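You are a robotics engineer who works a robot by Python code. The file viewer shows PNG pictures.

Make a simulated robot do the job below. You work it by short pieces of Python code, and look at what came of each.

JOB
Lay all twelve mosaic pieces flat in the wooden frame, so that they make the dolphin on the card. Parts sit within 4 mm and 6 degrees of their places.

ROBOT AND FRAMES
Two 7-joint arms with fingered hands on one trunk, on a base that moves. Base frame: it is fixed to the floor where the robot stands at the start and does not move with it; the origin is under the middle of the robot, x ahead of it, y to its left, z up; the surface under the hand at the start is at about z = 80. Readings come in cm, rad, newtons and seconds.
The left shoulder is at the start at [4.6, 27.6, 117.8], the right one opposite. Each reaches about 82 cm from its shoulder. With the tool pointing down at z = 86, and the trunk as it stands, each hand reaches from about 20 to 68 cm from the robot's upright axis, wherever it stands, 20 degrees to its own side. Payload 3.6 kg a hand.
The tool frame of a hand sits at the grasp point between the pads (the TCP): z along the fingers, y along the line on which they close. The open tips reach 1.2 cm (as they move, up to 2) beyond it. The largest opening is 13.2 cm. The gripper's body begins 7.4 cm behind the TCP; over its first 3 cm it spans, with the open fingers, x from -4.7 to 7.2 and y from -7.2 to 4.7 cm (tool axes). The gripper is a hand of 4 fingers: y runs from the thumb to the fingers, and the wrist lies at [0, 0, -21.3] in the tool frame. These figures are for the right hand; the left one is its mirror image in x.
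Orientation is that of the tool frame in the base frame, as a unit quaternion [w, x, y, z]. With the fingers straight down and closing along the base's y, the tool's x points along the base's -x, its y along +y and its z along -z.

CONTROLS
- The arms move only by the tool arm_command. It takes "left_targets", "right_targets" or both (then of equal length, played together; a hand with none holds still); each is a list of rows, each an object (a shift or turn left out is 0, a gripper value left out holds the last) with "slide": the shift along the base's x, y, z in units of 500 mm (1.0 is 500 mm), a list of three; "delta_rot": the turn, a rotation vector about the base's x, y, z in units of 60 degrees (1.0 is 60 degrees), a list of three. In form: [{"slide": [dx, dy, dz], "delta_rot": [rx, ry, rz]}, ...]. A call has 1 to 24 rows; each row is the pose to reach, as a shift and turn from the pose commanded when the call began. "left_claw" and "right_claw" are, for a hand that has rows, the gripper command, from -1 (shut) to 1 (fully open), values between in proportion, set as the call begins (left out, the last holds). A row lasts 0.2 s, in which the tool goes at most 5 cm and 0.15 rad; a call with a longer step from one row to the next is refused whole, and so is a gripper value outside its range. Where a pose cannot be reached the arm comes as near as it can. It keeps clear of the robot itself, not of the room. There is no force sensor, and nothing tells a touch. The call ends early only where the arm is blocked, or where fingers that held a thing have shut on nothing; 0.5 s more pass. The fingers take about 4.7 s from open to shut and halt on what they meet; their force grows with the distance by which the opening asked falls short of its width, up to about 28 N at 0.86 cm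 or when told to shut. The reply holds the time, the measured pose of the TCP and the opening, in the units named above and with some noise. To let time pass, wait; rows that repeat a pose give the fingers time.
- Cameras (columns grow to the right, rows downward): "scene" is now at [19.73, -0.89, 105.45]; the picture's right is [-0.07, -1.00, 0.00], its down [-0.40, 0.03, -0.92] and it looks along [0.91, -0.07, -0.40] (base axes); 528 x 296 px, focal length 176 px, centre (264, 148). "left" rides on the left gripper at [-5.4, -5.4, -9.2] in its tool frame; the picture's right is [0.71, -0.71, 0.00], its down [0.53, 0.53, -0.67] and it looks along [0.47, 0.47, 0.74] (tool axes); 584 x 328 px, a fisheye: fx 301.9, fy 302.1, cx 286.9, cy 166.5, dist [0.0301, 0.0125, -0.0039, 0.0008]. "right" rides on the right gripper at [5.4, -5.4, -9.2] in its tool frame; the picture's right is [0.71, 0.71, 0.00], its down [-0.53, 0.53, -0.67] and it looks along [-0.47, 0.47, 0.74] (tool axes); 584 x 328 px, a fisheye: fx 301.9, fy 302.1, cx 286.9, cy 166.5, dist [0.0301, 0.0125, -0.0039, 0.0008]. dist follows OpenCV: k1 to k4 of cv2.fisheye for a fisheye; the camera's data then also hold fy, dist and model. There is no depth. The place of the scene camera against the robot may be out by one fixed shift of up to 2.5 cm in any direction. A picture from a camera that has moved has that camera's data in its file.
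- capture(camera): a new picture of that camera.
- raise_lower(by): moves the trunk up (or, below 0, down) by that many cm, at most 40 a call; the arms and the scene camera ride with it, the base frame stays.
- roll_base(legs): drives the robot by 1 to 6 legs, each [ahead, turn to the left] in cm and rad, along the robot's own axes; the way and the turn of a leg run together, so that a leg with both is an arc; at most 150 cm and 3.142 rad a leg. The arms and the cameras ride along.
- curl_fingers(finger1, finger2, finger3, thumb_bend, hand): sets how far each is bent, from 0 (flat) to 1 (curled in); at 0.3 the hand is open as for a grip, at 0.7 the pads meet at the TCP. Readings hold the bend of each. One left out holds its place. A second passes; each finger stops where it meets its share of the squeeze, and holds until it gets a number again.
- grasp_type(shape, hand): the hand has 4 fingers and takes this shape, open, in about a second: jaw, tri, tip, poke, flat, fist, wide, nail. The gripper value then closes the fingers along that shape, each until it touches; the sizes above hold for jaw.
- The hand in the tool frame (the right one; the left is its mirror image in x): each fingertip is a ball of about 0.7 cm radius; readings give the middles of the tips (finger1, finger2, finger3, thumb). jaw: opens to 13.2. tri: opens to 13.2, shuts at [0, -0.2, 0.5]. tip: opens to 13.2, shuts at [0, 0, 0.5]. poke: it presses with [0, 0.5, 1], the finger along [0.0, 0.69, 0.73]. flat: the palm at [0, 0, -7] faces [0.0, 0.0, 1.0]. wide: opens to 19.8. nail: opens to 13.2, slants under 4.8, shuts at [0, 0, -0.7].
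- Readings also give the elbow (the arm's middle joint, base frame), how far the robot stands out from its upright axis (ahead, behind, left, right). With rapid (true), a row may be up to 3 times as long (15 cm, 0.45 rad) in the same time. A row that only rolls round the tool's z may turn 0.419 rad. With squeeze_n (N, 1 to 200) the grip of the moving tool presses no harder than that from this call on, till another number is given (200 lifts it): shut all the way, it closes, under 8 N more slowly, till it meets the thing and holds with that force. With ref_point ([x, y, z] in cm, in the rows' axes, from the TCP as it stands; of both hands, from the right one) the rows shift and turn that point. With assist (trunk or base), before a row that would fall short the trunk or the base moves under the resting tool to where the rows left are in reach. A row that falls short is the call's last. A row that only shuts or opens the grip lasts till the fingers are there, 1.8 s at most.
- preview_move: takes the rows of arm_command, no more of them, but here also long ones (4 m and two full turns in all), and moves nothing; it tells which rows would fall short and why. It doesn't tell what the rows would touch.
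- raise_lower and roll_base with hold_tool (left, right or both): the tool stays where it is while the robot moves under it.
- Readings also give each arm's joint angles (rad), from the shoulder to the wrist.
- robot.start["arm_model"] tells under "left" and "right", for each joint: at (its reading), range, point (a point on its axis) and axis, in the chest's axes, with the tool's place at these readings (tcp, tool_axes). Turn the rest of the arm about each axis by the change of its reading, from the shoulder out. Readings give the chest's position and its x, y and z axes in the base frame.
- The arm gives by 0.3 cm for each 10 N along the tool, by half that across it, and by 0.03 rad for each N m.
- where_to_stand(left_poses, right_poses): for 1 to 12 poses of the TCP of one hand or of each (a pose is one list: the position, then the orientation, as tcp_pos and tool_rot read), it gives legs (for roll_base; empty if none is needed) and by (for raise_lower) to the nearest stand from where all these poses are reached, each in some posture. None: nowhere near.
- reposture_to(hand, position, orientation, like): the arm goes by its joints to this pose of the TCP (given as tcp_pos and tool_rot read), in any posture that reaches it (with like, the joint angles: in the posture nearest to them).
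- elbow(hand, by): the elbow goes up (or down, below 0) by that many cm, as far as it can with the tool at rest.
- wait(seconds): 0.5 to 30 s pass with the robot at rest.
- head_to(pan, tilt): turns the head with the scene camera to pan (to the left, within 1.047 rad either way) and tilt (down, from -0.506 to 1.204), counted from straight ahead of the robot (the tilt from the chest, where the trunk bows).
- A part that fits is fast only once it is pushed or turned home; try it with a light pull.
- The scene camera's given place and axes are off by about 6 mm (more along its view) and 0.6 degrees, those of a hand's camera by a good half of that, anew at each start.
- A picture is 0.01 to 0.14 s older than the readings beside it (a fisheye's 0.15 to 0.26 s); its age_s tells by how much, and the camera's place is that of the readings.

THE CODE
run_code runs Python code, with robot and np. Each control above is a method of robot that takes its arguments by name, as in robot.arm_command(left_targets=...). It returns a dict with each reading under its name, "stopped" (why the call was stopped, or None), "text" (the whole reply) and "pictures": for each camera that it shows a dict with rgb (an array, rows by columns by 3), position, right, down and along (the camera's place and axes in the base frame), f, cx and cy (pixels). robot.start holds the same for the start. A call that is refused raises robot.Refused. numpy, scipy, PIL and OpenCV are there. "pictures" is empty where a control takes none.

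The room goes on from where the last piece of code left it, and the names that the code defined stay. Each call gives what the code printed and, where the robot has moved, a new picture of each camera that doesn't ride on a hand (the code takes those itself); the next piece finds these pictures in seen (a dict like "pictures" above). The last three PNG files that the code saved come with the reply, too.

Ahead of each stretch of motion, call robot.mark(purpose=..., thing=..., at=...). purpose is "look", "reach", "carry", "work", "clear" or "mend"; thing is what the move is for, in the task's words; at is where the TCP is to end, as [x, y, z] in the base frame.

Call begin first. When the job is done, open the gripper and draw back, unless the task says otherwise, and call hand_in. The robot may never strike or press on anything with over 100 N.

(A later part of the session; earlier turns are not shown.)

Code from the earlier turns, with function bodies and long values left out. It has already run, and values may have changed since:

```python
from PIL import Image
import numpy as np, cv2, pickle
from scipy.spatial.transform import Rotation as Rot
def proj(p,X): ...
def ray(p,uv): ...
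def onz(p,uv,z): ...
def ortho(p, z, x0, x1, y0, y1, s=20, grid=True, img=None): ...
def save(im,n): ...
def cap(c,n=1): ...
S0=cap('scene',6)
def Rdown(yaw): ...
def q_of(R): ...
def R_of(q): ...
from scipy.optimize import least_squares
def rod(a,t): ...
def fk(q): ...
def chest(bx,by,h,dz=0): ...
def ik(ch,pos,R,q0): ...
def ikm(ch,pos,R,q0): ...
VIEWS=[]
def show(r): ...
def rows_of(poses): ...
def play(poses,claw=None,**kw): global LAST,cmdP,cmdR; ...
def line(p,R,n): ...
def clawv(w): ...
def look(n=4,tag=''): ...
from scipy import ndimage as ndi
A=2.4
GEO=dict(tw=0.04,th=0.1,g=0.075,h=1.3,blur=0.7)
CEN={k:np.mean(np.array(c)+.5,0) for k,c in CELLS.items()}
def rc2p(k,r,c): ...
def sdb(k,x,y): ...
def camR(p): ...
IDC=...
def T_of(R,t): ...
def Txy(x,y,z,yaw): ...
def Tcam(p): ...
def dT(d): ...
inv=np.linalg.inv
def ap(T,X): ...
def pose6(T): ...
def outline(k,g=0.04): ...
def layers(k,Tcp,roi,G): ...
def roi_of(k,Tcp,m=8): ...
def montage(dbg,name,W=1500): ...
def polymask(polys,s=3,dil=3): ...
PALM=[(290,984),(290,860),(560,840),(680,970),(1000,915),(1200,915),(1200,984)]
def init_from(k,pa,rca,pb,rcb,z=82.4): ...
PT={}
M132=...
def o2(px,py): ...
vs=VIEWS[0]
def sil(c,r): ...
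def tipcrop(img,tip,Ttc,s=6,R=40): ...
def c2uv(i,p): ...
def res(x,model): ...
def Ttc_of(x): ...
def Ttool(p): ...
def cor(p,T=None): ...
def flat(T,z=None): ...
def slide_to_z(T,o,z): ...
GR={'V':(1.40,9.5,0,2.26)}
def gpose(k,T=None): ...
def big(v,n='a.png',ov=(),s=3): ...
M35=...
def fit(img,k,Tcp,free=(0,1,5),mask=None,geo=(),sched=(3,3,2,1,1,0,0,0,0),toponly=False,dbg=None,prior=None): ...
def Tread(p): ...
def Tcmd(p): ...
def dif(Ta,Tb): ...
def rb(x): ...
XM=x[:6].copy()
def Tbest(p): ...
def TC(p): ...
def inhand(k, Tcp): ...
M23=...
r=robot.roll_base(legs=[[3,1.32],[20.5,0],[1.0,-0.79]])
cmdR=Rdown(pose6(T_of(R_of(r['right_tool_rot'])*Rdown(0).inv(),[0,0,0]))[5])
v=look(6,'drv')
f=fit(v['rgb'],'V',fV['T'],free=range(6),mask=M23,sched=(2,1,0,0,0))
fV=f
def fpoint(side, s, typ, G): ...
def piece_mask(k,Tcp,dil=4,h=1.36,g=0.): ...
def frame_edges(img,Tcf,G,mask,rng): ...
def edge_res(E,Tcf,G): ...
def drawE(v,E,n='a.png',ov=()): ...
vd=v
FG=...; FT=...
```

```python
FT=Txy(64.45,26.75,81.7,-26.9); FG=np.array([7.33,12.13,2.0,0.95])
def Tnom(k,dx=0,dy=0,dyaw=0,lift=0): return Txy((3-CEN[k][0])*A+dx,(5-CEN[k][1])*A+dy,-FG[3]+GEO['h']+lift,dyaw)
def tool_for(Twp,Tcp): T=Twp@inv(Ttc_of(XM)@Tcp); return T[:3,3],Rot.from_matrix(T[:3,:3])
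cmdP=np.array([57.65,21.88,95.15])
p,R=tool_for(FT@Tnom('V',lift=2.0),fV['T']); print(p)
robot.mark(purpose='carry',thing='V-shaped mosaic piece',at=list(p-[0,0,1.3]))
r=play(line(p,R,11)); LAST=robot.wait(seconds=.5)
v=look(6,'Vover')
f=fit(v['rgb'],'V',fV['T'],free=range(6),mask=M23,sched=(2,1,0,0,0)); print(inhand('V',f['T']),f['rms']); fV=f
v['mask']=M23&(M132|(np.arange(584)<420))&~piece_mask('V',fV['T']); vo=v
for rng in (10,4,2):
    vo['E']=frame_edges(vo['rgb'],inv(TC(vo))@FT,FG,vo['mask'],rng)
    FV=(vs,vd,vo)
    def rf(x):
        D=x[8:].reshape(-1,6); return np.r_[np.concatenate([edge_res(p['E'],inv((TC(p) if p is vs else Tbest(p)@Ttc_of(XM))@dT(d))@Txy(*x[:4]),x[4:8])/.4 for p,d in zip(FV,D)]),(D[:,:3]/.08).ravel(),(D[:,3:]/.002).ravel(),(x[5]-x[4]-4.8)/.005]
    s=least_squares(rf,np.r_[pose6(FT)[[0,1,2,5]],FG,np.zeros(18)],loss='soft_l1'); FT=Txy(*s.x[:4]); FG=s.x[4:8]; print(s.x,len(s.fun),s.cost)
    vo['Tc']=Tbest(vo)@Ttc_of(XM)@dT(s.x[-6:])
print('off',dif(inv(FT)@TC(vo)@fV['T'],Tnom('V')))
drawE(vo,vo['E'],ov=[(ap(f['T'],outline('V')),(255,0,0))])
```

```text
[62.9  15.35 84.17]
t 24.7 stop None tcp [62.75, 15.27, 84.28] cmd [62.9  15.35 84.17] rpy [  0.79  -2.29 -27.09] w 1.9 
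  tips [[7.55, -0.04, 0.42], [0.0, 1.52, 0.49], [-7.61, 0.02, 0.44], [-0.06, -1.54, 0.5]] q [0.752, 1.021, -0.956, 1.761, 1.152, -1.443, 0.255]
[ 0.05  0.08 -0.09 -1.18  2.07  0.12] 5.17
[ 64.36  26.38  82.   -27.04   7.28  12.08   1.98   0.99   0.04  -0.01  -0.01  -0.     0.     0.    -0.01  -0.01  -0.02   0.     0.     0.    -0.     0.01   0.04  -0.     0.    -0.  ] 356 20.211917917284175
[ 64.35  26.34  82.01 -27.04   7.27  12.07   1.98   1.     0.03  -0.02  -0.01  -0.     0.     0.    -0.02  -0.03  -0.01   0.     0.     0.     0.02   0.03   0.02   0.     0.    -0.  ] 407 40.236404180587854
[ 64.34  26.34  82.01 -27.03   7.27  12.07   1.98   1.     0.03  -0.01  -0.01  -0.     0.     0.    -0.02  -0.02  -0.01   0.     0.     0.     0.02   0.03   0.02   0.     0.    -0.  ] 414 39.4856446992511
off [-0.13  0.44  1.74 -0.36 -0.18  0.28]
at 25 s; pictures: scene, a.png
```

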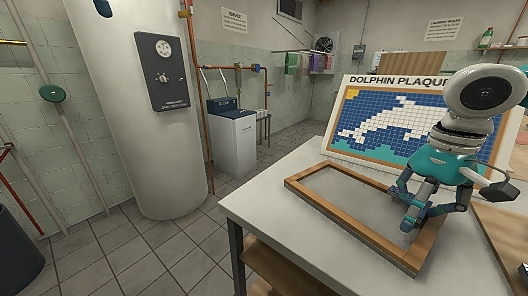

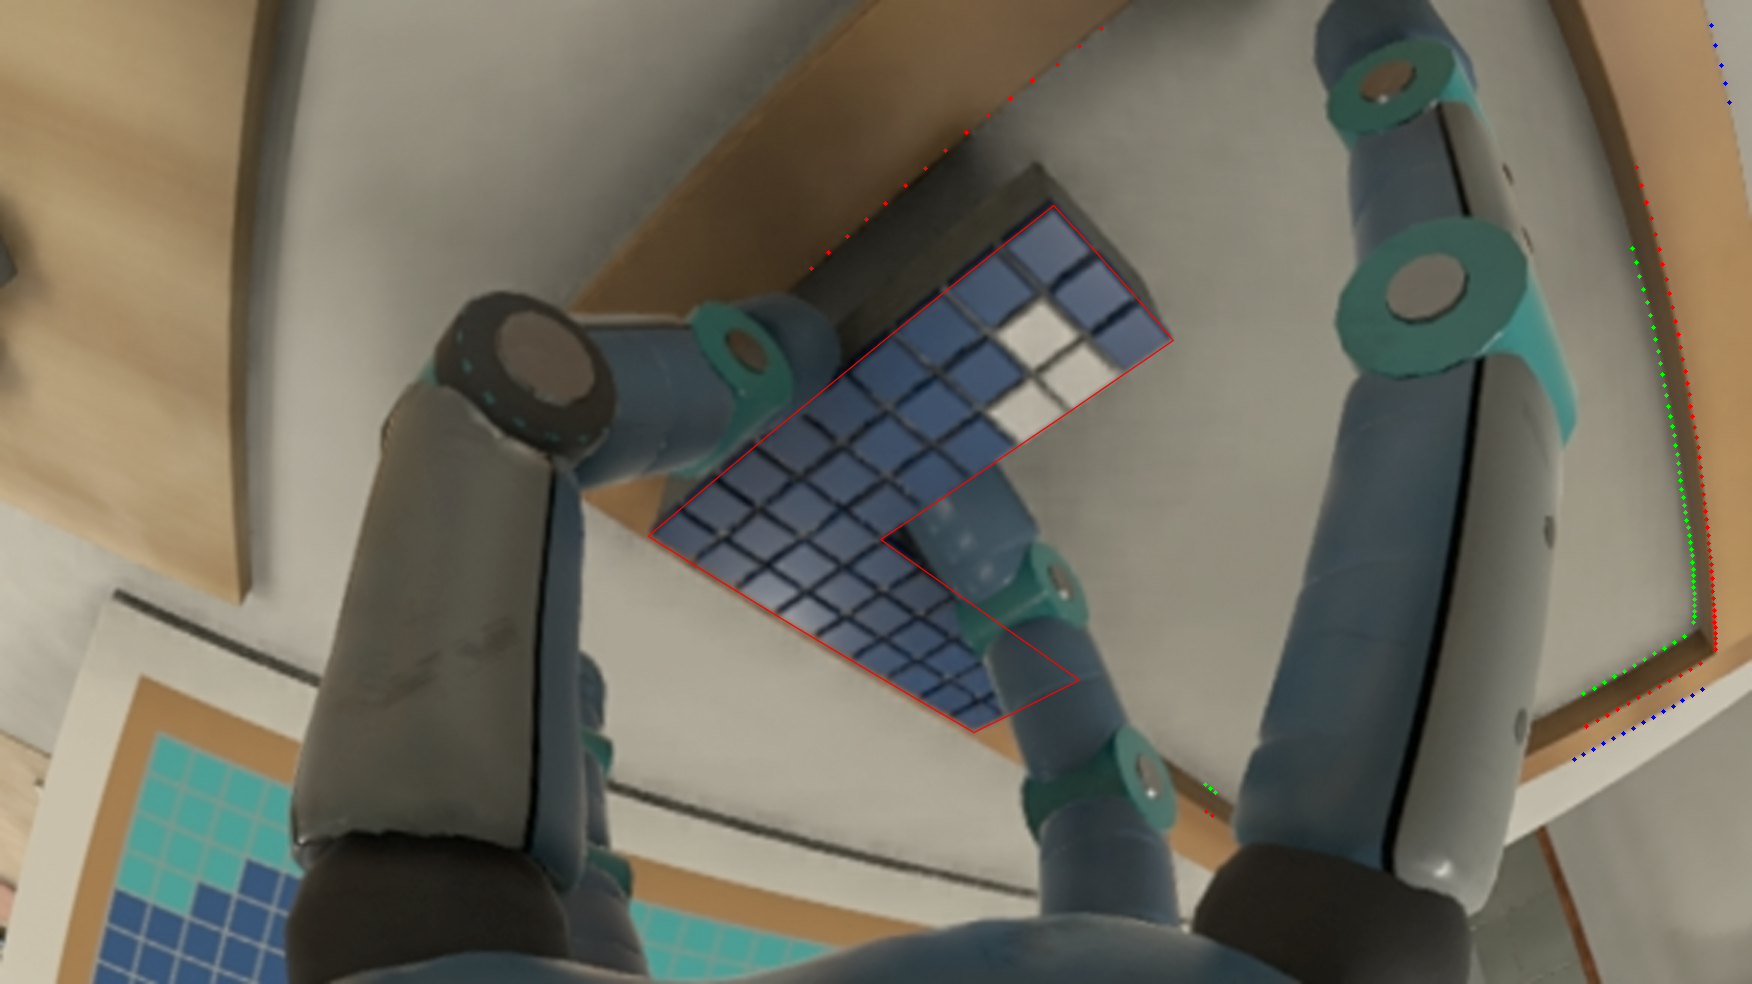

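```python
def loc(v,mask,T0=None,rngs=(8,3,2)):
    T0=inv(FT)@(Tbest(v)@Ttc_of(XM)) if T0 is None else T0; d=np.zeros(6)
    for rng in rngs:
        E=frame_edges(v['rgb'],inv(T0@dT(d)),FG,mask,rng)
        s=least_squares(lambda d:np.r_[edge_res(E,inv(T0@dT(d)),FG)/.4,d[:3]/.1,d[3:]/.002],d,loss='soft_l1'); d=s.x
    v['E']=E; v['Tfc']=T0@dT(d); v['mask']=mask
    e=edge_res(E,inv(v['Tfc']),FG); st={}
    for a,b in zip(E,e): st.setdefault(a[:2],[]).append(b)
    print('loc d',d[:3],np.degrees(d[3:]),' '.join('%d%d:%d/%.1f'%(k+(len(x),np.median(x))) for k,x in st.items()))
    return v['Tfc']
def goal_cmd(v,Tcp,Tfp):
    # the command that takes the held piece from where it is seen to Tfp
    D=FT@Tfp@inv(v['Tfc']@Tcp)@inv(FT); Tt=FT@v['Tfc']@inv(Ttc_of(XM)); T2=D@Tt
    return v['cmd'][0]+T2[:3,3]-Tt[:3,3],Rot.from_matrix(D[:3,:3])*v['cmd'][1]
loc(vo,vo['mask']); print('off',dif(vo['Tfc']@fV['T'],Tnom('V')))
p1,R1=goal_cmd(vo,fV['T'],Tnom('V',0,0,0,1.3)); p2,R2=goal_cmd(vo,fV['T'],Tnom('V',0,0,0,.92))
robot.mark(purpose='carry',thing='V-shaped mosaic piece',at=list(p2))
r=play([(p1,R1),(p2,R2)]); LAST=robot.wait(seconds=.5)
v=look(6,'Vin')
f=fit(v['rgb'],'V',fV['T'],free=range(6),mask=M23,sched=(2,1,0,0,0)); print(inhand('V',f['T']),f['rms']); fV=f
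loc(v,vo['mask']); print('off',dif(v['Tfc']@fV['T'],Tnom('V')))
drawE(v,v['E'],ov=[(ap(f['T'],outline('V')),(255,0,0))])
S=cap('scene',3); save(cv2.resize(S['rgb'][170:285,340:480],None,fx=8,fy=8,interpolation=cv2.INTER_CUBIC),'b.png')
```

```text
loc d [0.02 0.03 0.02] [ 0.02  0.15 -0.04] 00:2/-0.2 01:3/0.1 10:12/-0.1 11:11/0.1 12:14/0.0 20:50/0.2 21:43/-0.1 22:5/-0.0 30:15/0.0
off [-0.13  0.44  1.74 -0.36 -0.18  0.29]
t 25.9 stop None tcp [62.67, 14.96, 83.4] cmd [62.81 14.91 83.35] rpy [  1.05  -1.87 -27.45] w 1.9 
  tips [[7.55, -0.04, 0.42], [0.0, 1.52, 0.49], [-7.61, 0.02, 0.44], [-0.06, -1.54, 0.5]] q [0.733, 1.025, -0.955, 1.754, 1.147, -1.421, 0.248]
[ 0.05  0.09 -0.1  -1.24  1.99  0.08] 5.01
loc d [ 0.    0.01 -0.01] [0.02 0.12 0.05] 00:1/-0.2 01:3/0.2 02:1/-0.1 10:15/-0.2 11:13/0.1 12:16/0.0 20:41/0.1 21:50/-0.1 30:6/0.0 32:3/-0.8 33:14/0.0
off [ 0.02  0.    0.92 -0.14  0.14 -0.25]
at 26 s; pictures: scene, a.png, b.png
```

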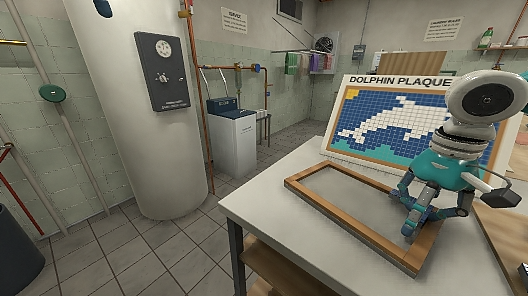

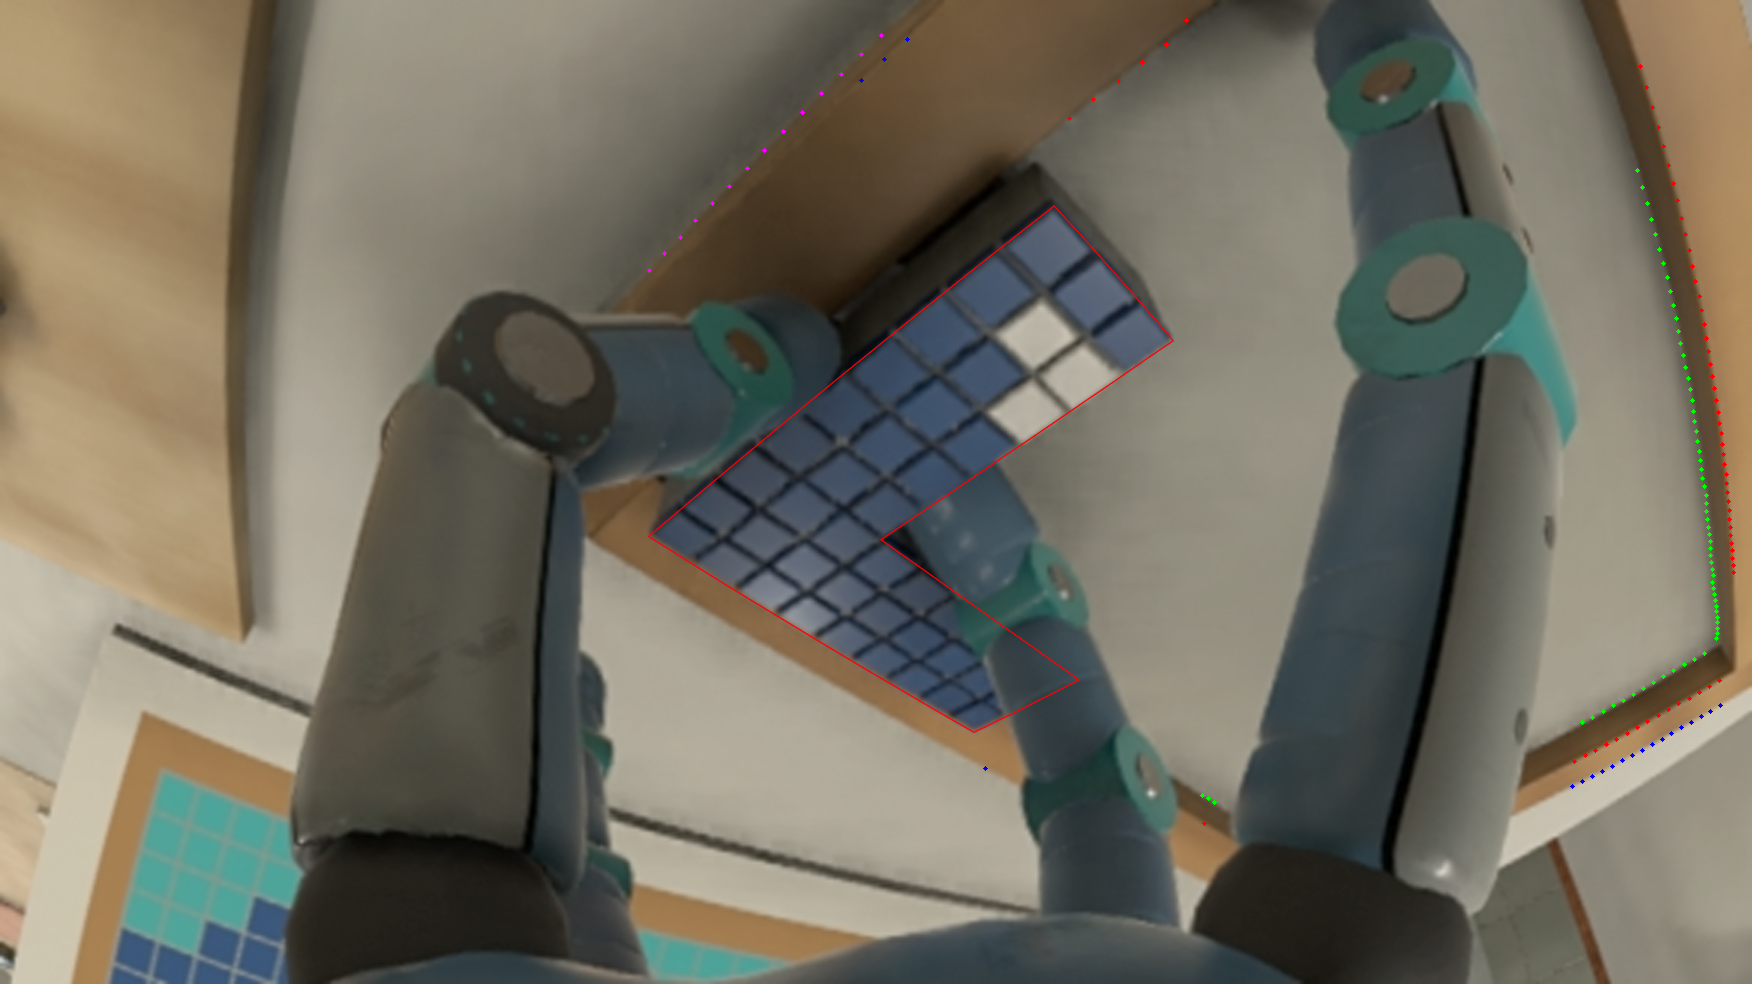

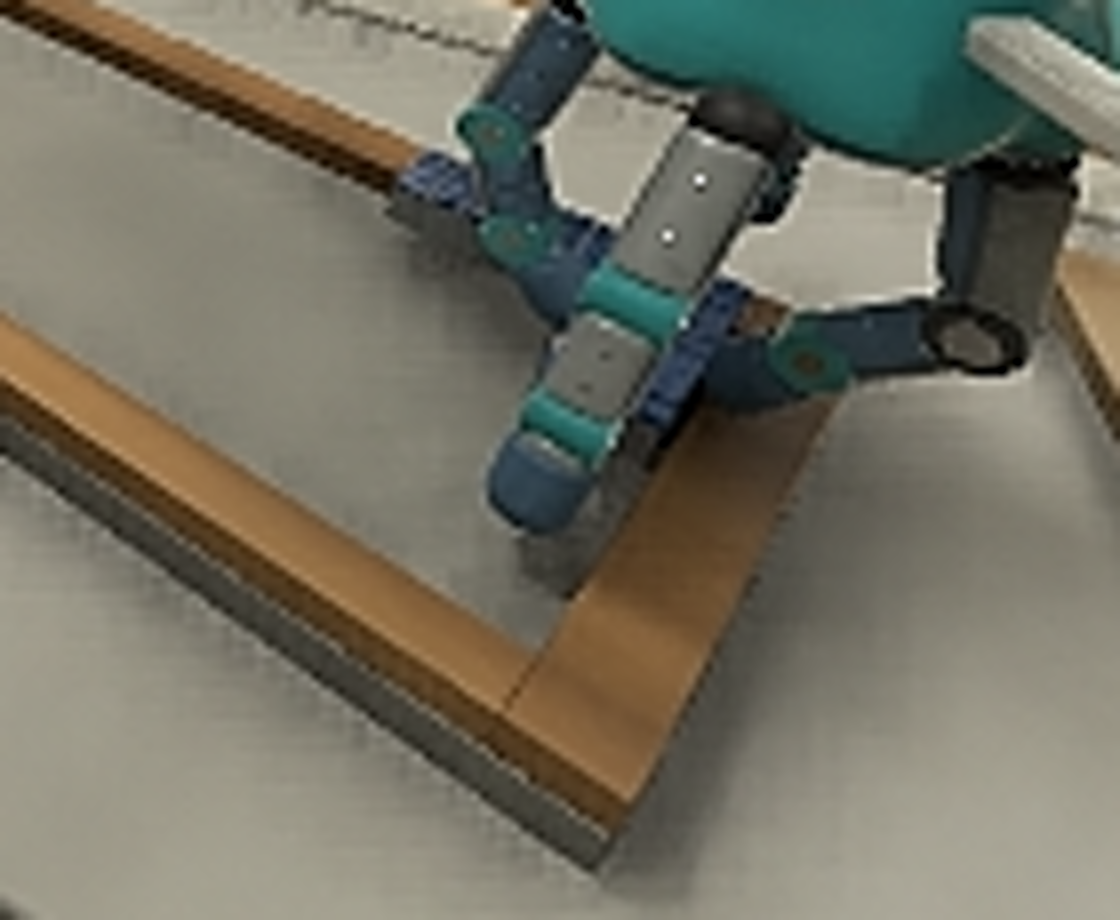

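```python
robot.mark(purpose='clear',thing='V-shaped mosaic piece',at=list(cmdP+[0,0,-.1]))
r=play([(cmdP+[0,0,-.1],cmdR)]*3,claw=clawv(3.5)); LAST=robot.wait(seconds=.5); show(LAST)
v=look(6,'Vrel')
PL={}
loc(v,M35&~piece_mask('V',inv(TC(v))@FT@Tnom('V'),8))
f=fit(v['rgb'],'V',inv(v['Tfc'])@Tnom('V'),free=range(6),mask=M35,sched=(4,3,2,2,1,1,0,0,0)); print('off',dif(v['Tfc']@f['T'],Tnom('V')),f['rms'])
drawE(v,v['E'],ov=[(ap(f['T'],outline('V')),(255,0,0))])
```

```text
t 27.5 stop None tcp [62.65, 15.01, 83.37] cmd [62.81 14.91 83.25] rpy [  1.05  -1.87 -27.45] w 3.81 
  tips [[8.6, 0.0, -0.22], [0.0, 2.35, 0.5], [-8.6, -0.02, -0.18], [0.06, -2.48, 0.36]] q [0.733, 1.025, -0.956, 1.754, 1.145, -1.421, 0.25]
t 28.0 stop None tcp [62.8, 15.1, 83.54] cmd [62.81 14.91 83.25] rpy [  1.05  -1.87 -27.45] w 3.81 
  tips [[9.52, 0.05, -0.91], [0.0, 2.35, 0.5], [-9.53, -0.03, -0.89], [0.02, -2.68, 0.47]] q [0.735, 1.025, -0.955, 1.752, 1.147, -1.421, 0.25]
loc d [ 0.02  0.04 -0.07] [-0.01  0.09  0.09] 02:33/-0.0 10:14/-0.1 11:12/0.1 12:15/0.1 20:50/0.1 21:47/-0.2 30:5/-0.1 32:2/-0.7 33:11/0.1
off [-0.23  0.14  0.06  0.1  -0.71 -1.58] 5.43
at 28 s; pictures: scene, a.png
```

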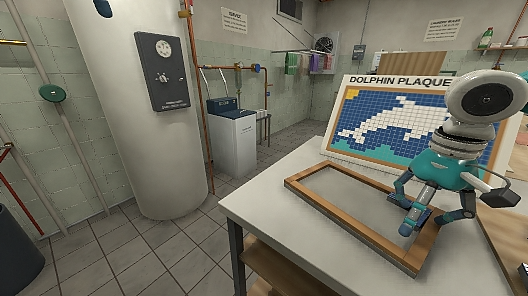

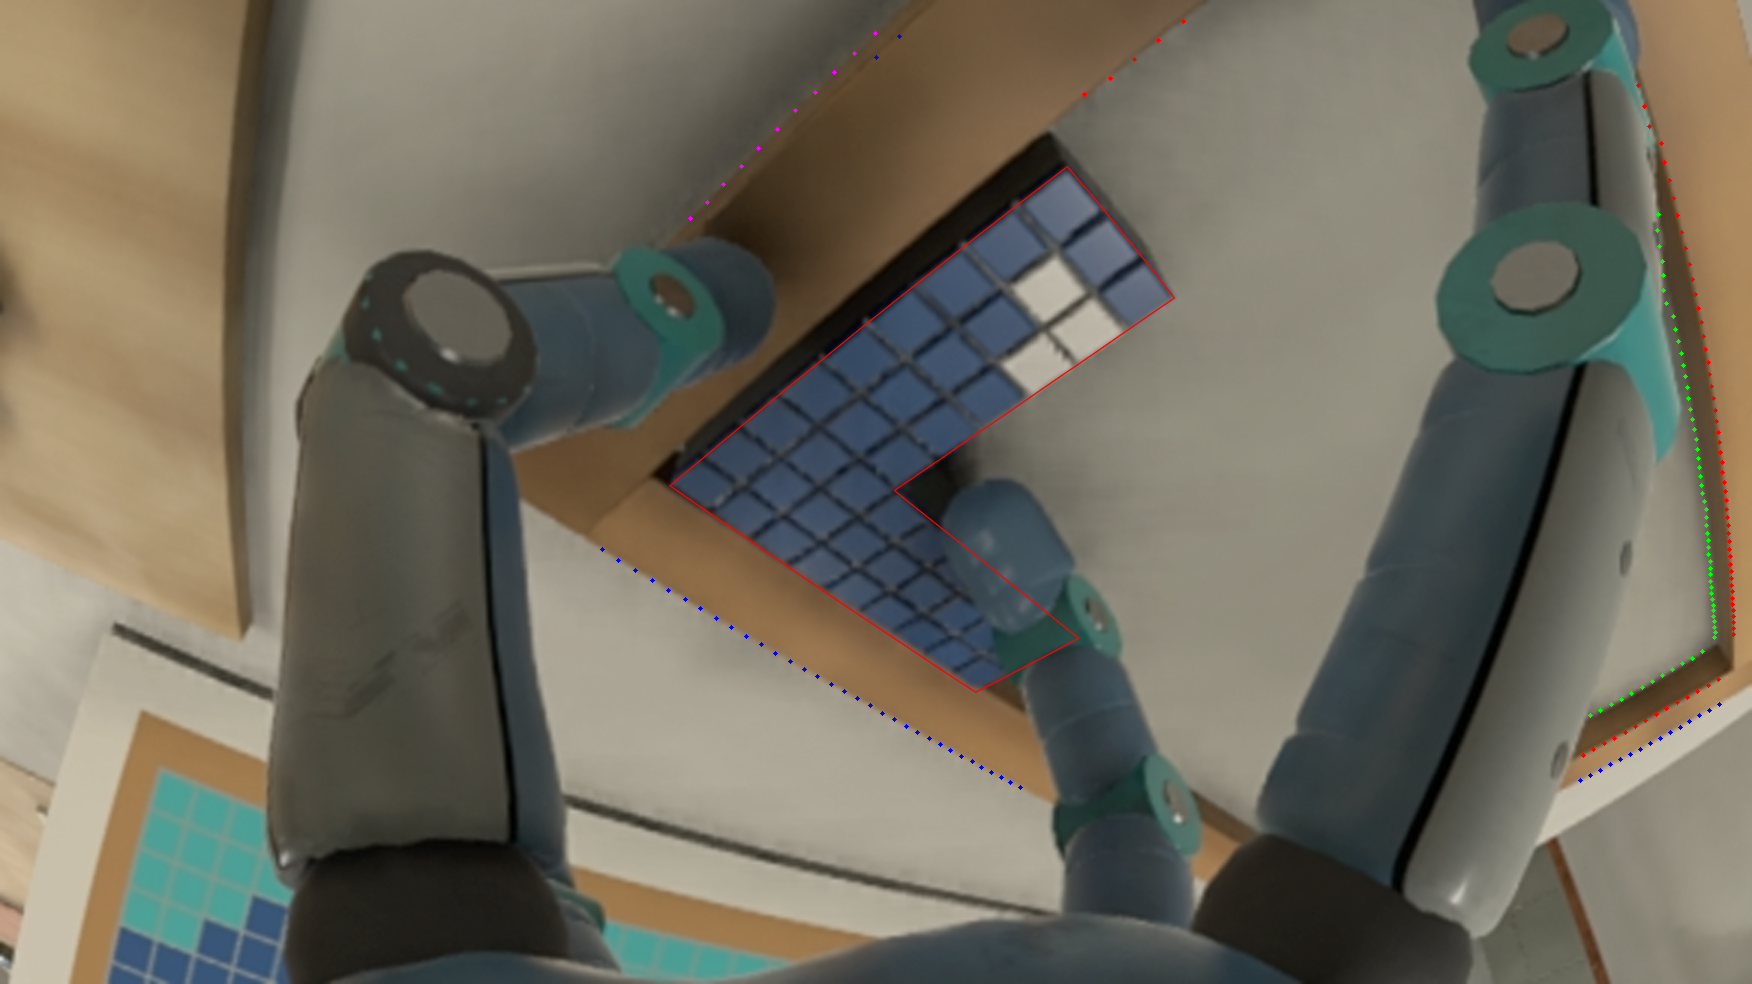

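```python
def tool_in_frame(v): return v['Tfc']@inv(Ttc_of(XM))
def cmd_for_tool(v,Tft):
    Tt=FT@tool_in_frame(v); T2=FT@Tft
    return v['cmd'][0]+T2[:3,3]-Tt[:3,3],Rot.from_matrix(T2[:3,:3]@Tt[:3,:3].T)*v['cmd'][1]
def tip_pose(ball,tip,yaw,roll):
    R=Rot.from_euler('z',yaw,degrees=True)*Rot.from_euler('x',roll,degrees=True)*Rdown(0)
    return T_of(R,np.array(ball)-R.apply(tip))
tip=(0,2.42,.48); print(ap(tool_in_frame(v),tip),ap(tool_in_frame(v),(0,-2.68,.47)))
vin=VIEWS[-2]; print(vin['tag'],dif(FT@tool_in_frame(v),Tcmd(v)),dif(FT@tool_in_frame(vin),Tcmd(vin)))
seq=[((3.72,-8.4,.6),-4),((3.75,-8.5,.12),-10),((4.05,-8.85,.12),-10),((4.33,-9.13,.12),-10)]
poses=[cmd_for_tool(vin,tip_pose(b,tip,0,ro)) for b,ro in seq]
print([ap(tip_pose(b,tip,0,ro),(0,-2.68,.47)) for b,ro in seq])
robot.mark(purpose='work',thing='V-shaped mosaic piece',at=list(poses[-1][0]))
r=play(poses)
v=look(6,'Vpush')
M38=polymask([[(1470,0),(1640,0),(1685,420),(1590,930),(1480,984),(1240,984),(1255,820),(1450,360),(1432,290),(1480,210)],PALM,[(262,870),(290,400),(345,290),(410,245),(490,268),(620,255),(710,235),(755,255),(780,300),(740,370),(640,430),(522,455),(550,770),(630,880),(650,984),(290,984)],[(938,520),(965,485),(1010,475),(1050,505),(1125,630),(1150,750),(1202,830),(1200,930),(1060,930),(1050,800),(1020,690),(980,610)]])
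loc(v,M38&~piece_mask('V',inv(TC(v))@FT@Tnom('V'),8))
f=fit(v['rgb'],'V',inv(v['Tfc'])@Tnom('V',.1,-.1),free=range(6),mask=M38,sched=(4,3,2,2,1,1,0,0,0)); print('off',dif(v['Tfc']@f['T'],Tnom('V')),f['rms'])
print('ball',ap(tool_in_frame(v),tip))
drawE(v,v['E'],ov=[(ap(f['T'],outline('V')),(255,0,0))])
```

```text
[ 3.78 -8.39  0.95] [  3.74 -13.49   0.86]
Vin [-0.05  0.09  0.15  0.14  0.25  0.  ] [-0.04  0.01  0.02  0.15  0.31  0.04]
[array([  3.72, -13.49,   0.97]), array([  3.75, -13.52,   1.02]), array([  4.05, -13.87,   1.02]), array([  4.33, -14.15,   1.02])]
t 29.1 stop None tcp [62.86, 14.22, 83.11] cmd [63.04 14.18 83.  ] rpy [ -9.97  -0.25 -26.8 ] w 3.51 
  tips [[9.51, -0.02, -0.84], [0.0, 2.35, 0.5], [-9.51, 0.02, -0.77], [-0.05, -2.46, 0.6]] q [0.819, 0.941, -1.009, 1.588, 1.227, -1.581, 0.175]
loc d [ 0.3   0.01 -0.03] [ 0.01  0.1  -0.01] 02:31/-0.0 10:10/-0.0 11:9/-0.2 12:11/0.1 20:8/0.1 21:8/-0.2 30:6/-0.0
off [-0.33 -0.22  0.59  6.9   5.45  2.31] 10.24
ball [ 4.08 -8.93  0.13]
at 29 s; pictures: scene, a.png
```

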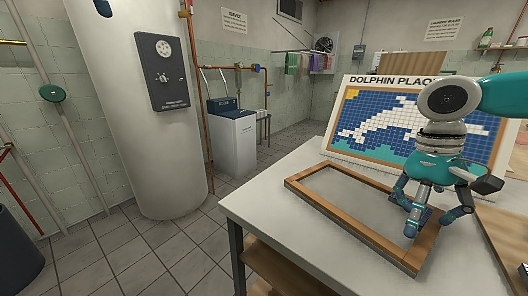

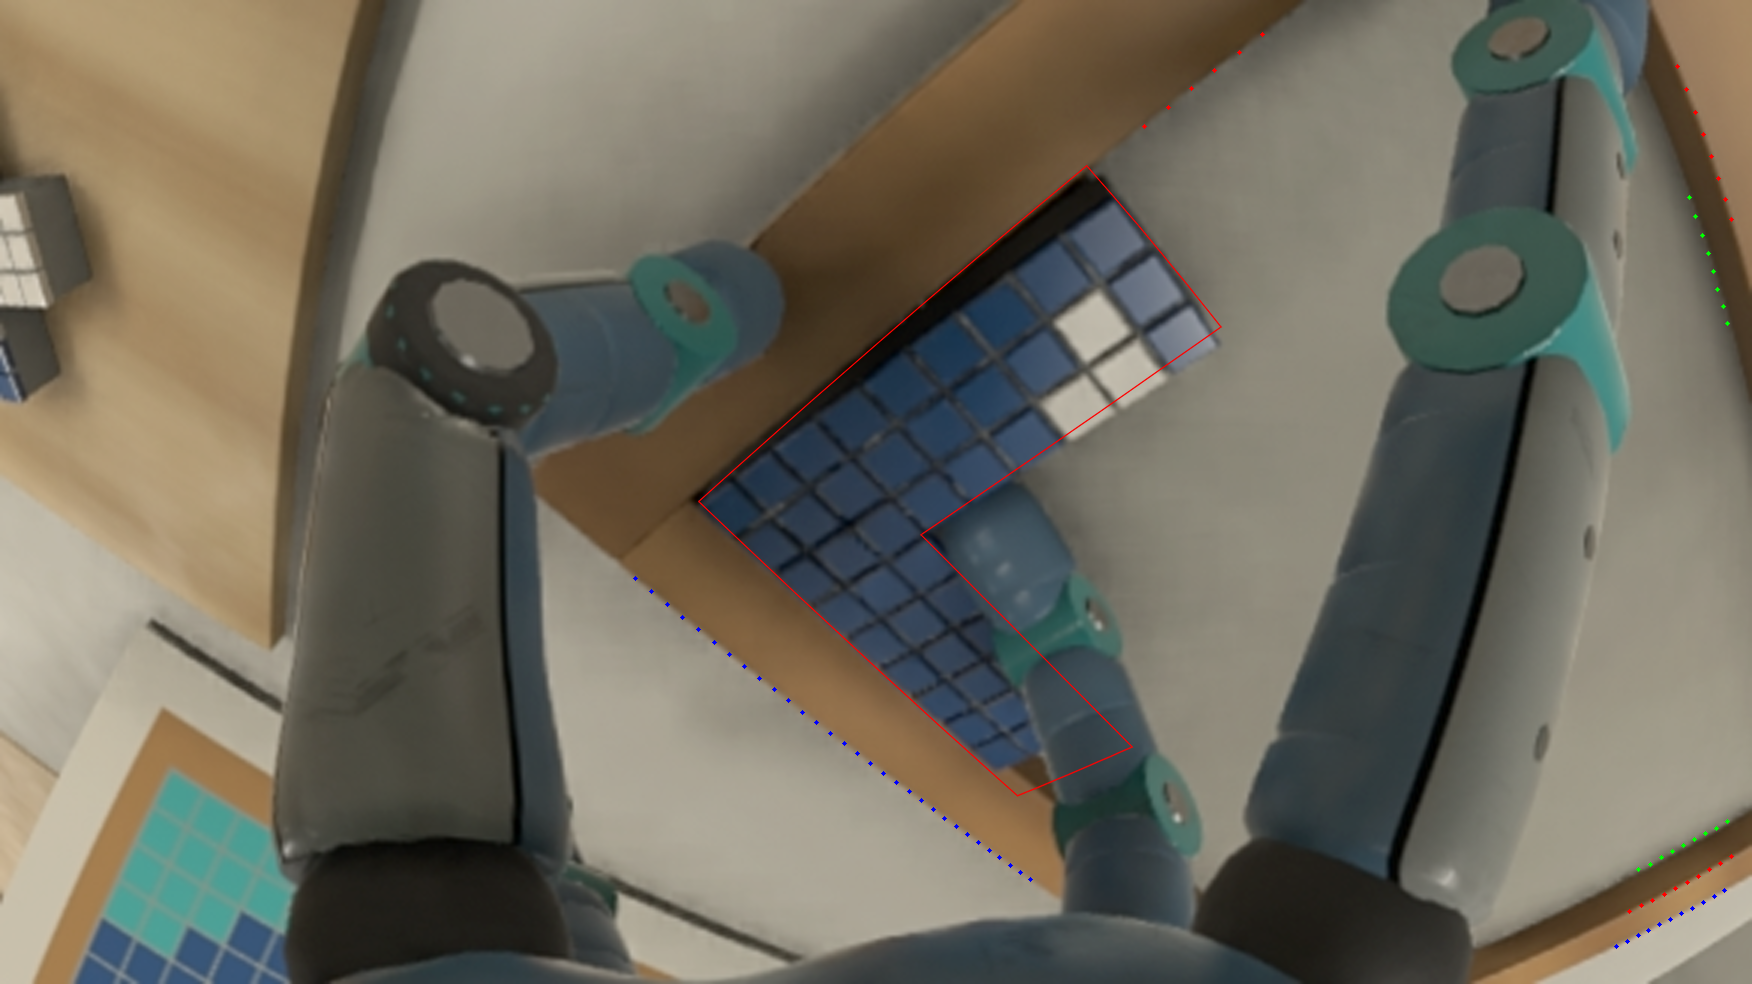

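```python
def settle(tag,n=6):
    global LAST
    LAST=robot.wait(seconds=.5); return look(n,tag)
v=settle('Vpush'); show(LAST)
loc(v,M38&M35&~piece_mask('V',inv(TC(v))@FT@Tnom('V'),8))
def fit_placed(v,k,T0,mask,full=False,sched=(3,2,2,1,1,0,0,0)):
    Tcp=inv(v['Tfc'])@T0; m=mask&piece_mask(k,Tcp,4,h=0.05)
    f=fit(v['rgb'],k,Tcp,free=(0,1,5),mask=m,sched=sched)
    if f is None: return None
    m=mask&piece_mask(k,f['T'],1,h=0.05)
    f=fit(v['rgb'],k,f['T'],free=(0,1,5),mask=m,sched=(0,0,0),toponly=True)
    if f is None: return None
    f['Tf']=v['Tfc']@f['T']; s='%s off %s rms %s n %d'%(k,dif(f['Tf'],Tnom(k))[[0,1,5]],f['rms'],f['n'])
    if full:
        g=fit(v['rgb'],k,f['T'],free=range(6),mask=m,sched=(1,0,0,0),toponly=True); s+='  6dof %s %s'%(dif(v['Tfc']@g['T'],Tnom(k)),g['rms']); f['T6']=g['T']
    print(s); return f
f=fit_placed(v,'V',Tnom('V',.1,-.1),M35,True)
print('ball',ap(tool_in_frame(v),tip))
drawE(v,v['E'],ov=[(ap(f['T'],outline('V')),(255,0,0))])
```

```text
t 29.6 stop None tcp [62.86, 14.23, 83.1] cmd [63.04 14.18 83.  ] rpy [ -9.97  -0.25 -26.8 ] w 3.51 
  tips [[9.51, -0.02, -0.84], [0.0, 2.35, 0.5], [-9.51, 0.02, -0.77], [-0.05, -2.46, 0.6]] q [0.819, 0.941, -1.009, 1.588, 1.227, -1.581, 0.175]
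loc d [ 0.04 -0.03  0.  ] [-0.03  0.12  0.01] 02:29/0.0 10:10/-0.0 11:10/-0.0 12:11/0.1 20:8/0.2 21:8/-0.2 30:7/-0.0
V off [ 0.13 -0.06 -0.19] rms 5.06 n 11233  6dof [ 0.1  -0.1   0.08 -0.43  0.17 -0.1 ] 4.9
ball [ 4.25 -9.11  0.11]
at 30 s; pictures: scene, a.png
```

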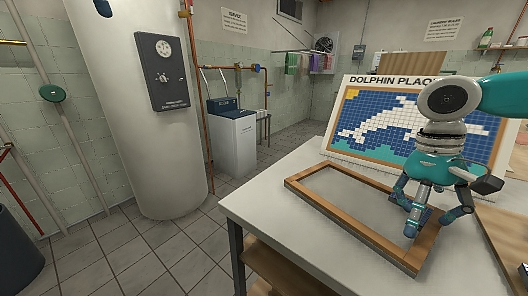

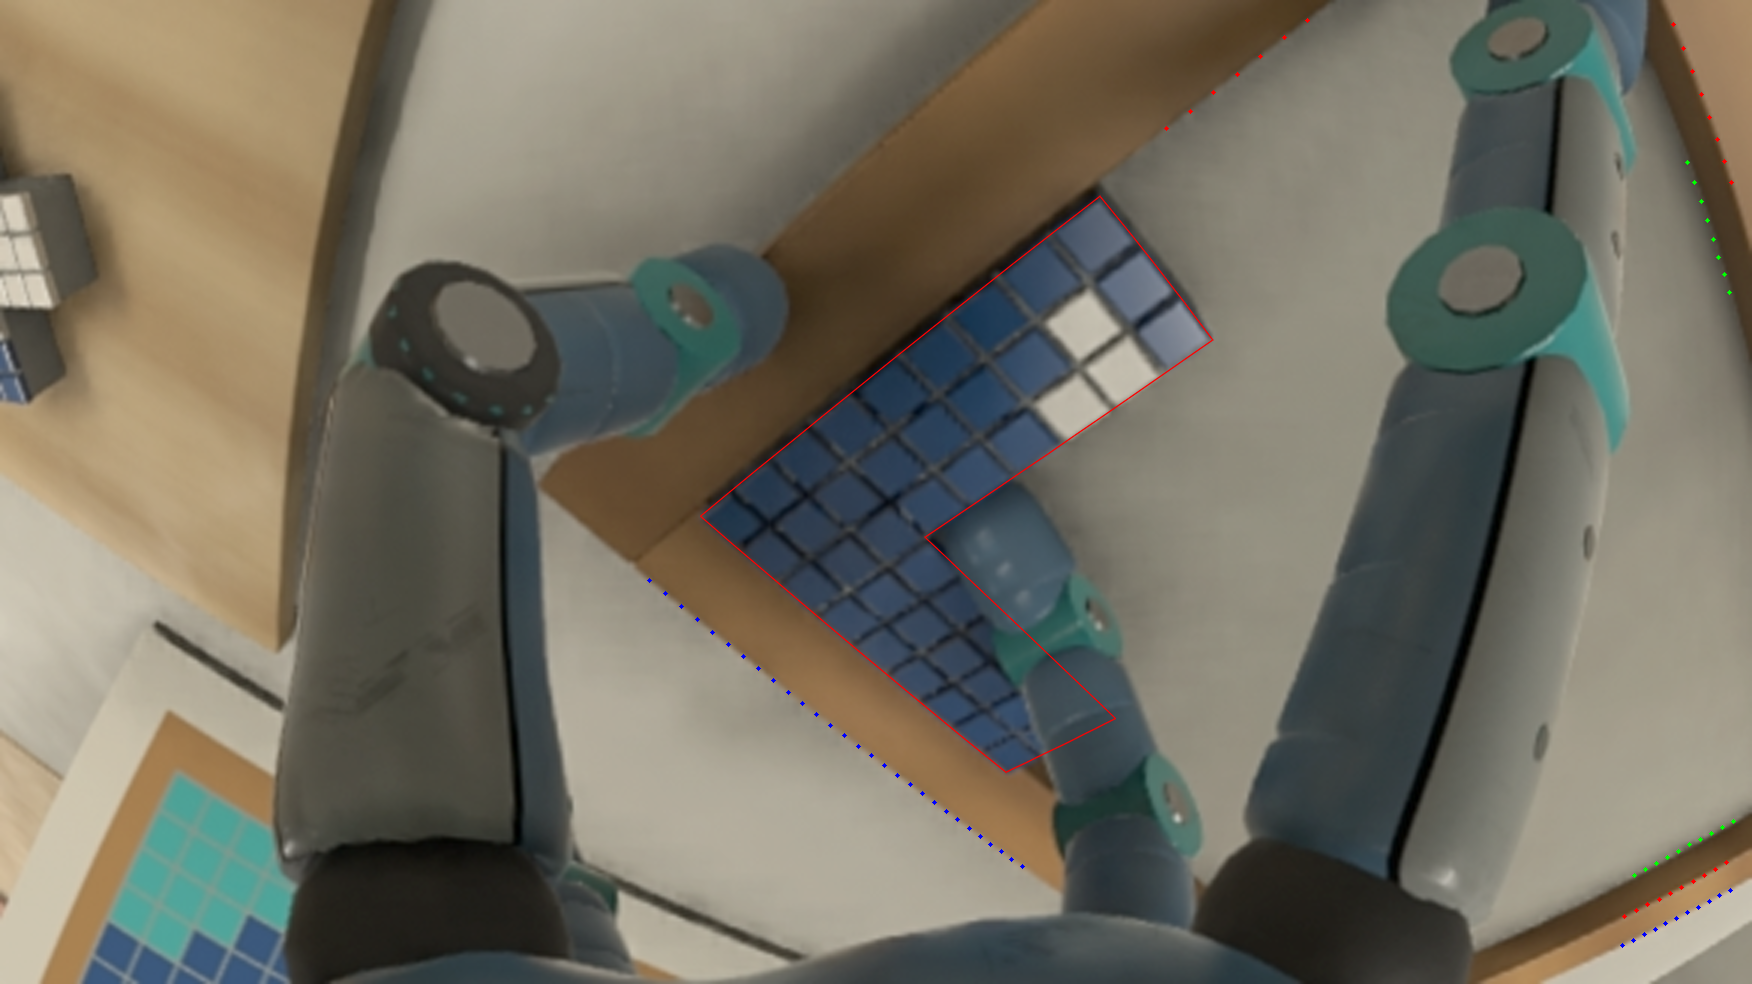

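```python
vpush=v
byt={p['tag']:p for p in VIEWS}
def zoom(p,u0,u1,v0,v1,s=10,g=.7): return cv2.resize((255*(p['rgb'][v0:v1,u0:u1]/255.)**g).astype(np.uint8),None,fx=s,fy=s,interpolation=cv2.INTER_LANCZOS4)
save(np.vstack([np.hstack([zoom(byt['Vat'],315,400,45,115),zoom(byt['Vlift'],315,400,50,120)]),np.hstack([zoom(byt['Vat'],205,290,130,200),zoom(vpush,325,410,50,120)])]),'a.png')
p=byt['Vat']
for h in (1.3,1.35,1.4):
    GEO['h']=h
    f=fit(p['rgb'],'V',inv(TC(p))@Txy(43.62,-22.43,81.92,-4.63),free=(0,1,2,5),mask=M35,geo=('tw','th','g'),sched=(0,)*6); print(f['G'],f['rms'])
p=byt['Vlift']
f=fit(p['rgb'],'V',fV['T'],free=range(6),mask=M23,geo=('tw','th','g','h'),sched=(1,)+(0,)*7); print(f['G'],f['rms'])
```

```text
{'tw': 0.069, 'th': 0.068, 'g': 0.041, 'h': 1.3, 'blur': 0.78} 5.01
{'tw': 0.069, 'th': 0.068, 'g': 0.044, 'h': 1.35, 'blur': 0.78} 5.0
{'tw': 0.069, 'th': 0.067, 'g': 0.047, 'h': 1.4, 'blur': 0.78} 5.01
{'tw': 0.073, 'th': 0.081, 'g': 0.026, 'h': 1.264, 'blur': 0.78} 6.25
at 30 s; pictures: a.png
```

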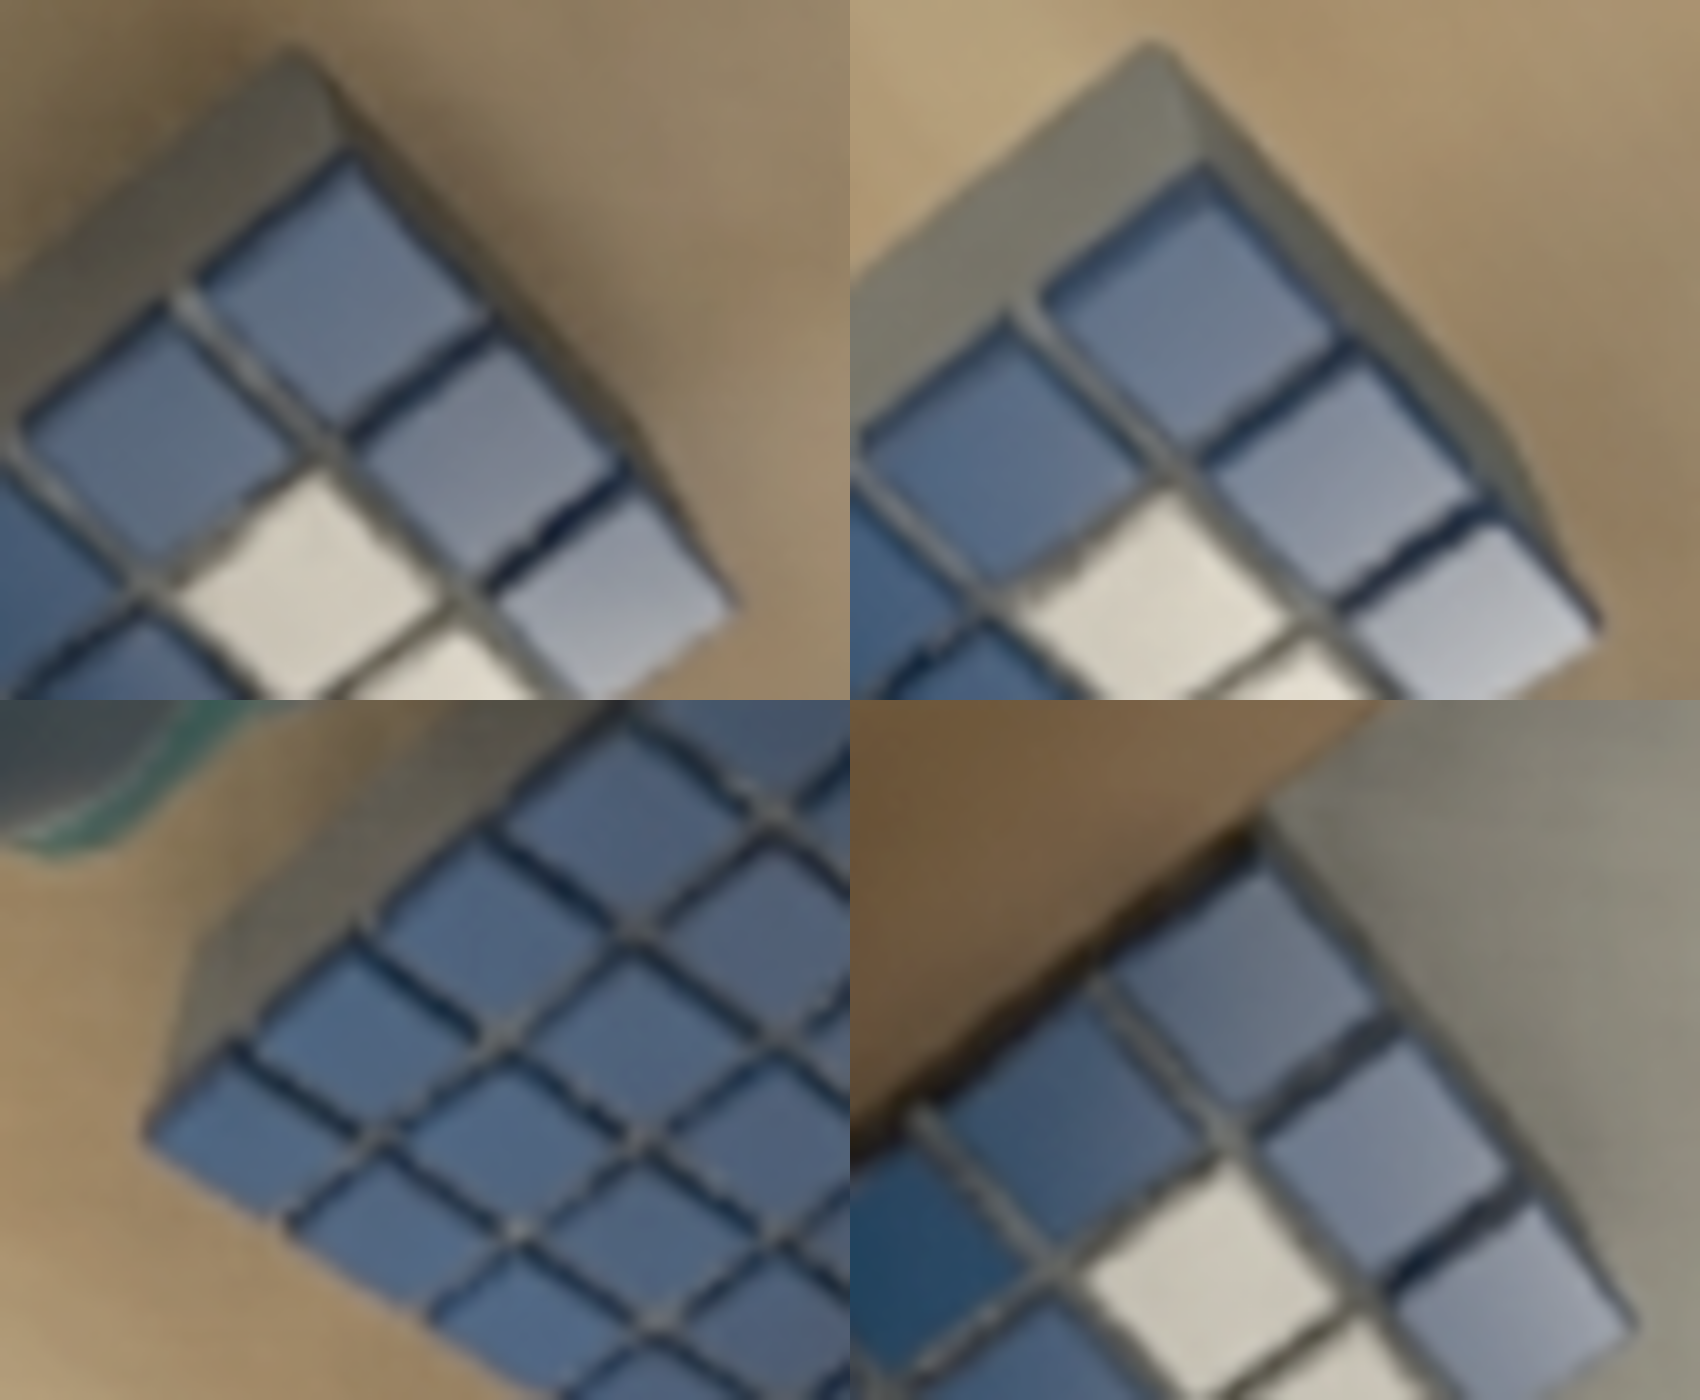

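```python
GEO.update(h=1.39,g=.052,tw=.066,th=.072)
f=fit_placed(vpush,'V',Tnom('V',.1,-.1),M35); PL['V']=f['Tf']
def ypr(R): return (R*Rdown(0).inv()).as_euler('ZYX',degrees=True)
def sm(t): t=np.clip(t,0,1); return .5-.5*np.cos(np.pi*t)
def trap(t,a=.25):
    t=np.clip(t,0,1); vm=1/(1-a)
    return np.where(t<a,vm*t*t/(2*a),np.where(t>1-a,1-vm*(1-t)**2/(2*a),vm*(t-a/2)))
def transfer(p1,R1,zt=87.5,via=None,dyaw=None,zc=84.4,first=(0,0),vmax=4.4):
    # up, over and down in one curve
    p0=cmdP.copy(); p1=np.array(p1,float); e0=ypr(cmdR); e1=ypr(R1); de=e1-e0
    de[0]=(de[0]+180)%360-180
    if dyaw is not None: de[0]+=360*round((dyaw-de[0])/360)
    pre=[]
    if p0[2]<zc:
        m=int(np.ceil((zc-p0[2])/1.2))
        for i in range(1,m+1): pre.append((np.r_[p0[:2]+first,p0[2]+(zc-p0[2])*(i/m)**1.3],cmdR))
        p0=pre[-1][0]
    c=(p0[:2]+p1[:2])/2 if via is None else 2*np.array(via)-(p0[:2]+p1[:2])/2
    for n in range(4,60):
        out=[]
        for t in np.arange(1,n+1)/n:
            s=float(trap(t,.2)); xy=(1-s)**2*p0[:2]+2*s*(1-s)*c+s*s*p1[:2]
            z=p0[2]+(zt-p0[2])*np.sin(np.pi/2*min(1,t/.3))+(p1[2]-zt)*sm((t-.62)/.38)
            out.append((np.r_[xy,z],Rot.from_euler('ZYX',e0+de*s,degrees=True)*Rdown(0)))
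        al=[(p0,cmdR)]+out
        if max(np.linalg.norm(a[0]-b[0]) for a,b in zip(al,al[1:]))<vmax and max((a[1]*b[1].inv()).magnitude() for a,b in zip(al,al[1:]))<.146: break
    return pre+out
def preview(poses):
    ps=poses if len(poses)<=24 else poses[::-2][::-1]
    r=robot.preview_move(right_targets=rows_of(ps)); print(len(poses),'rows; preview:',r['text']); return r
GR.update(U=(4.5,9.5,0,2.3))
g,yaw=gpose('U'); print(g,yaw)
poses=transfer([g[0],g[1],84.5],Rdown(yaw),first=(-.1,.25),zt=86.5); r=preview(poses); print({k:x for k,x in r.items() if k!='pictures'})
```

```text
V off [ 0.11 -0.09 -0.14] rms 5.03 n 11357
[42.23  3.22 82.  ] -98.4112766907788
13 rows; preview: right hand would fall short: row 13 (row 13: joint 4, 6 at its end (1 is at the shoulder); short by 0.4 cm and 0.017 rad; the last pose is in reach with the trunk moved by 5.0 cm; with assist the robot looks for a place from which the rows are in reach)
right fingertips at the last pose, as now bent (base frame): [[43.5, 12.6, 85.4], [44.5, 2.9, 84.1], [40.8, -6.2, 85.3], [39.7, 3.6, 83.9]]
{'stopped': None, 'text': 'right hand would fall short: row 13 (row 13: joint 4, 6 at its end (1 is at the shoulder); short by 0.4 cm and 0.017 rad; the last pose is in reach with the trunk moved by 5.0 cm; with assist the robot looks for a place from which the rows are in reach)\nright fingertips at the last pose, as now bent (base frame): [[43.5, 12.6, 85.4], [44.5, 2.9, 84.1], [40.8, -6.2, 85.3], [39.7, 3.6, 83.9]]', 'right hand would fall short': 'row 13 (row 13: joint 4, 6 at its end (1 is at the shoulder); short by 0.4 cm and 0.017 rad; the last pose is in reach with the trunk moved by 5.0 cm; with assist the robot looks for a place from which the rows are in reach)', 'right fingertips at the last pose,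 as now bent (base frame)': [[43.5, 12.6, 85.4], [44.5, 2.9, 84.1], [40.8, -6.2, 85.3], [39.7, 3.6, 83.9]]}
at 30 s; pictures: scene
```

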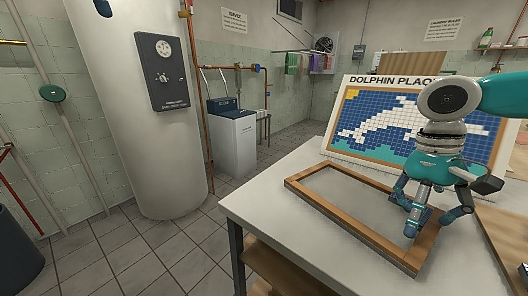

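```python
robot.mark(purpose='clear',thing='V-shaped mosaic piece',at=list(cmdP+[-.1,.3,6.3]))
r=play([(cmdP+[-.1,.3,.3],cmdR)])
r=robot.raise_lower(by=6); LAST=r; cmdP=cmdP+[0,0,6]; show(r); print(r['chest position'],r['right_elbow'])
poses=transfer([g[0],g[1],84.5],Rdown(yaw),zt=88.5); r=preview(poses+[(np.r_[g[:2],82.3],Rdown(yaw))])
```

```text
t 30.3 stop None tcp [62.78, 14.49, 83.38] cmd [62.94 14.48 83.3 ] rpy [ -9.97  -0.25 -26.8 ] w 3.51 
  tips [[9.51, -0.02, -0.84], [0.0, 2.35, 0.5], [-9.51, 0.02, -0.77], [-0.05, -2.46, 0.6]] q [0.826, 0.937, -1.007, 1.59, 1.229, -1.588, 0.182]
t 31.6 stop None tcp [62.75, 14.39, 89.29] cmd [62.94 14.48 89.3 ] rpy [-10.08  -0.28 -26.79] w 3.51 
  tips [[9.51, -0.02, -0.84], [0.0, 2.35, 0.5], [-9.51, 0.02, -0.77], [-0.05, -2.46, 0.6]] q [0.723, 0.866, -0.84, 1.576, 1.122, -1.693, 0.131]
[8.4, 21.46, 126.8] [52.67, -8.4, 113.18]
12 rows; preview: every row is in reach
right fingertips at the last pose, as now bent (base frame): [[43.5, 12.6, 83.2], [44.5, 2.9, 81.9], [40.8, -6.2, 83.1], [39.7, 3.6, 81.7]]
at 32 s; pictures: scene
```

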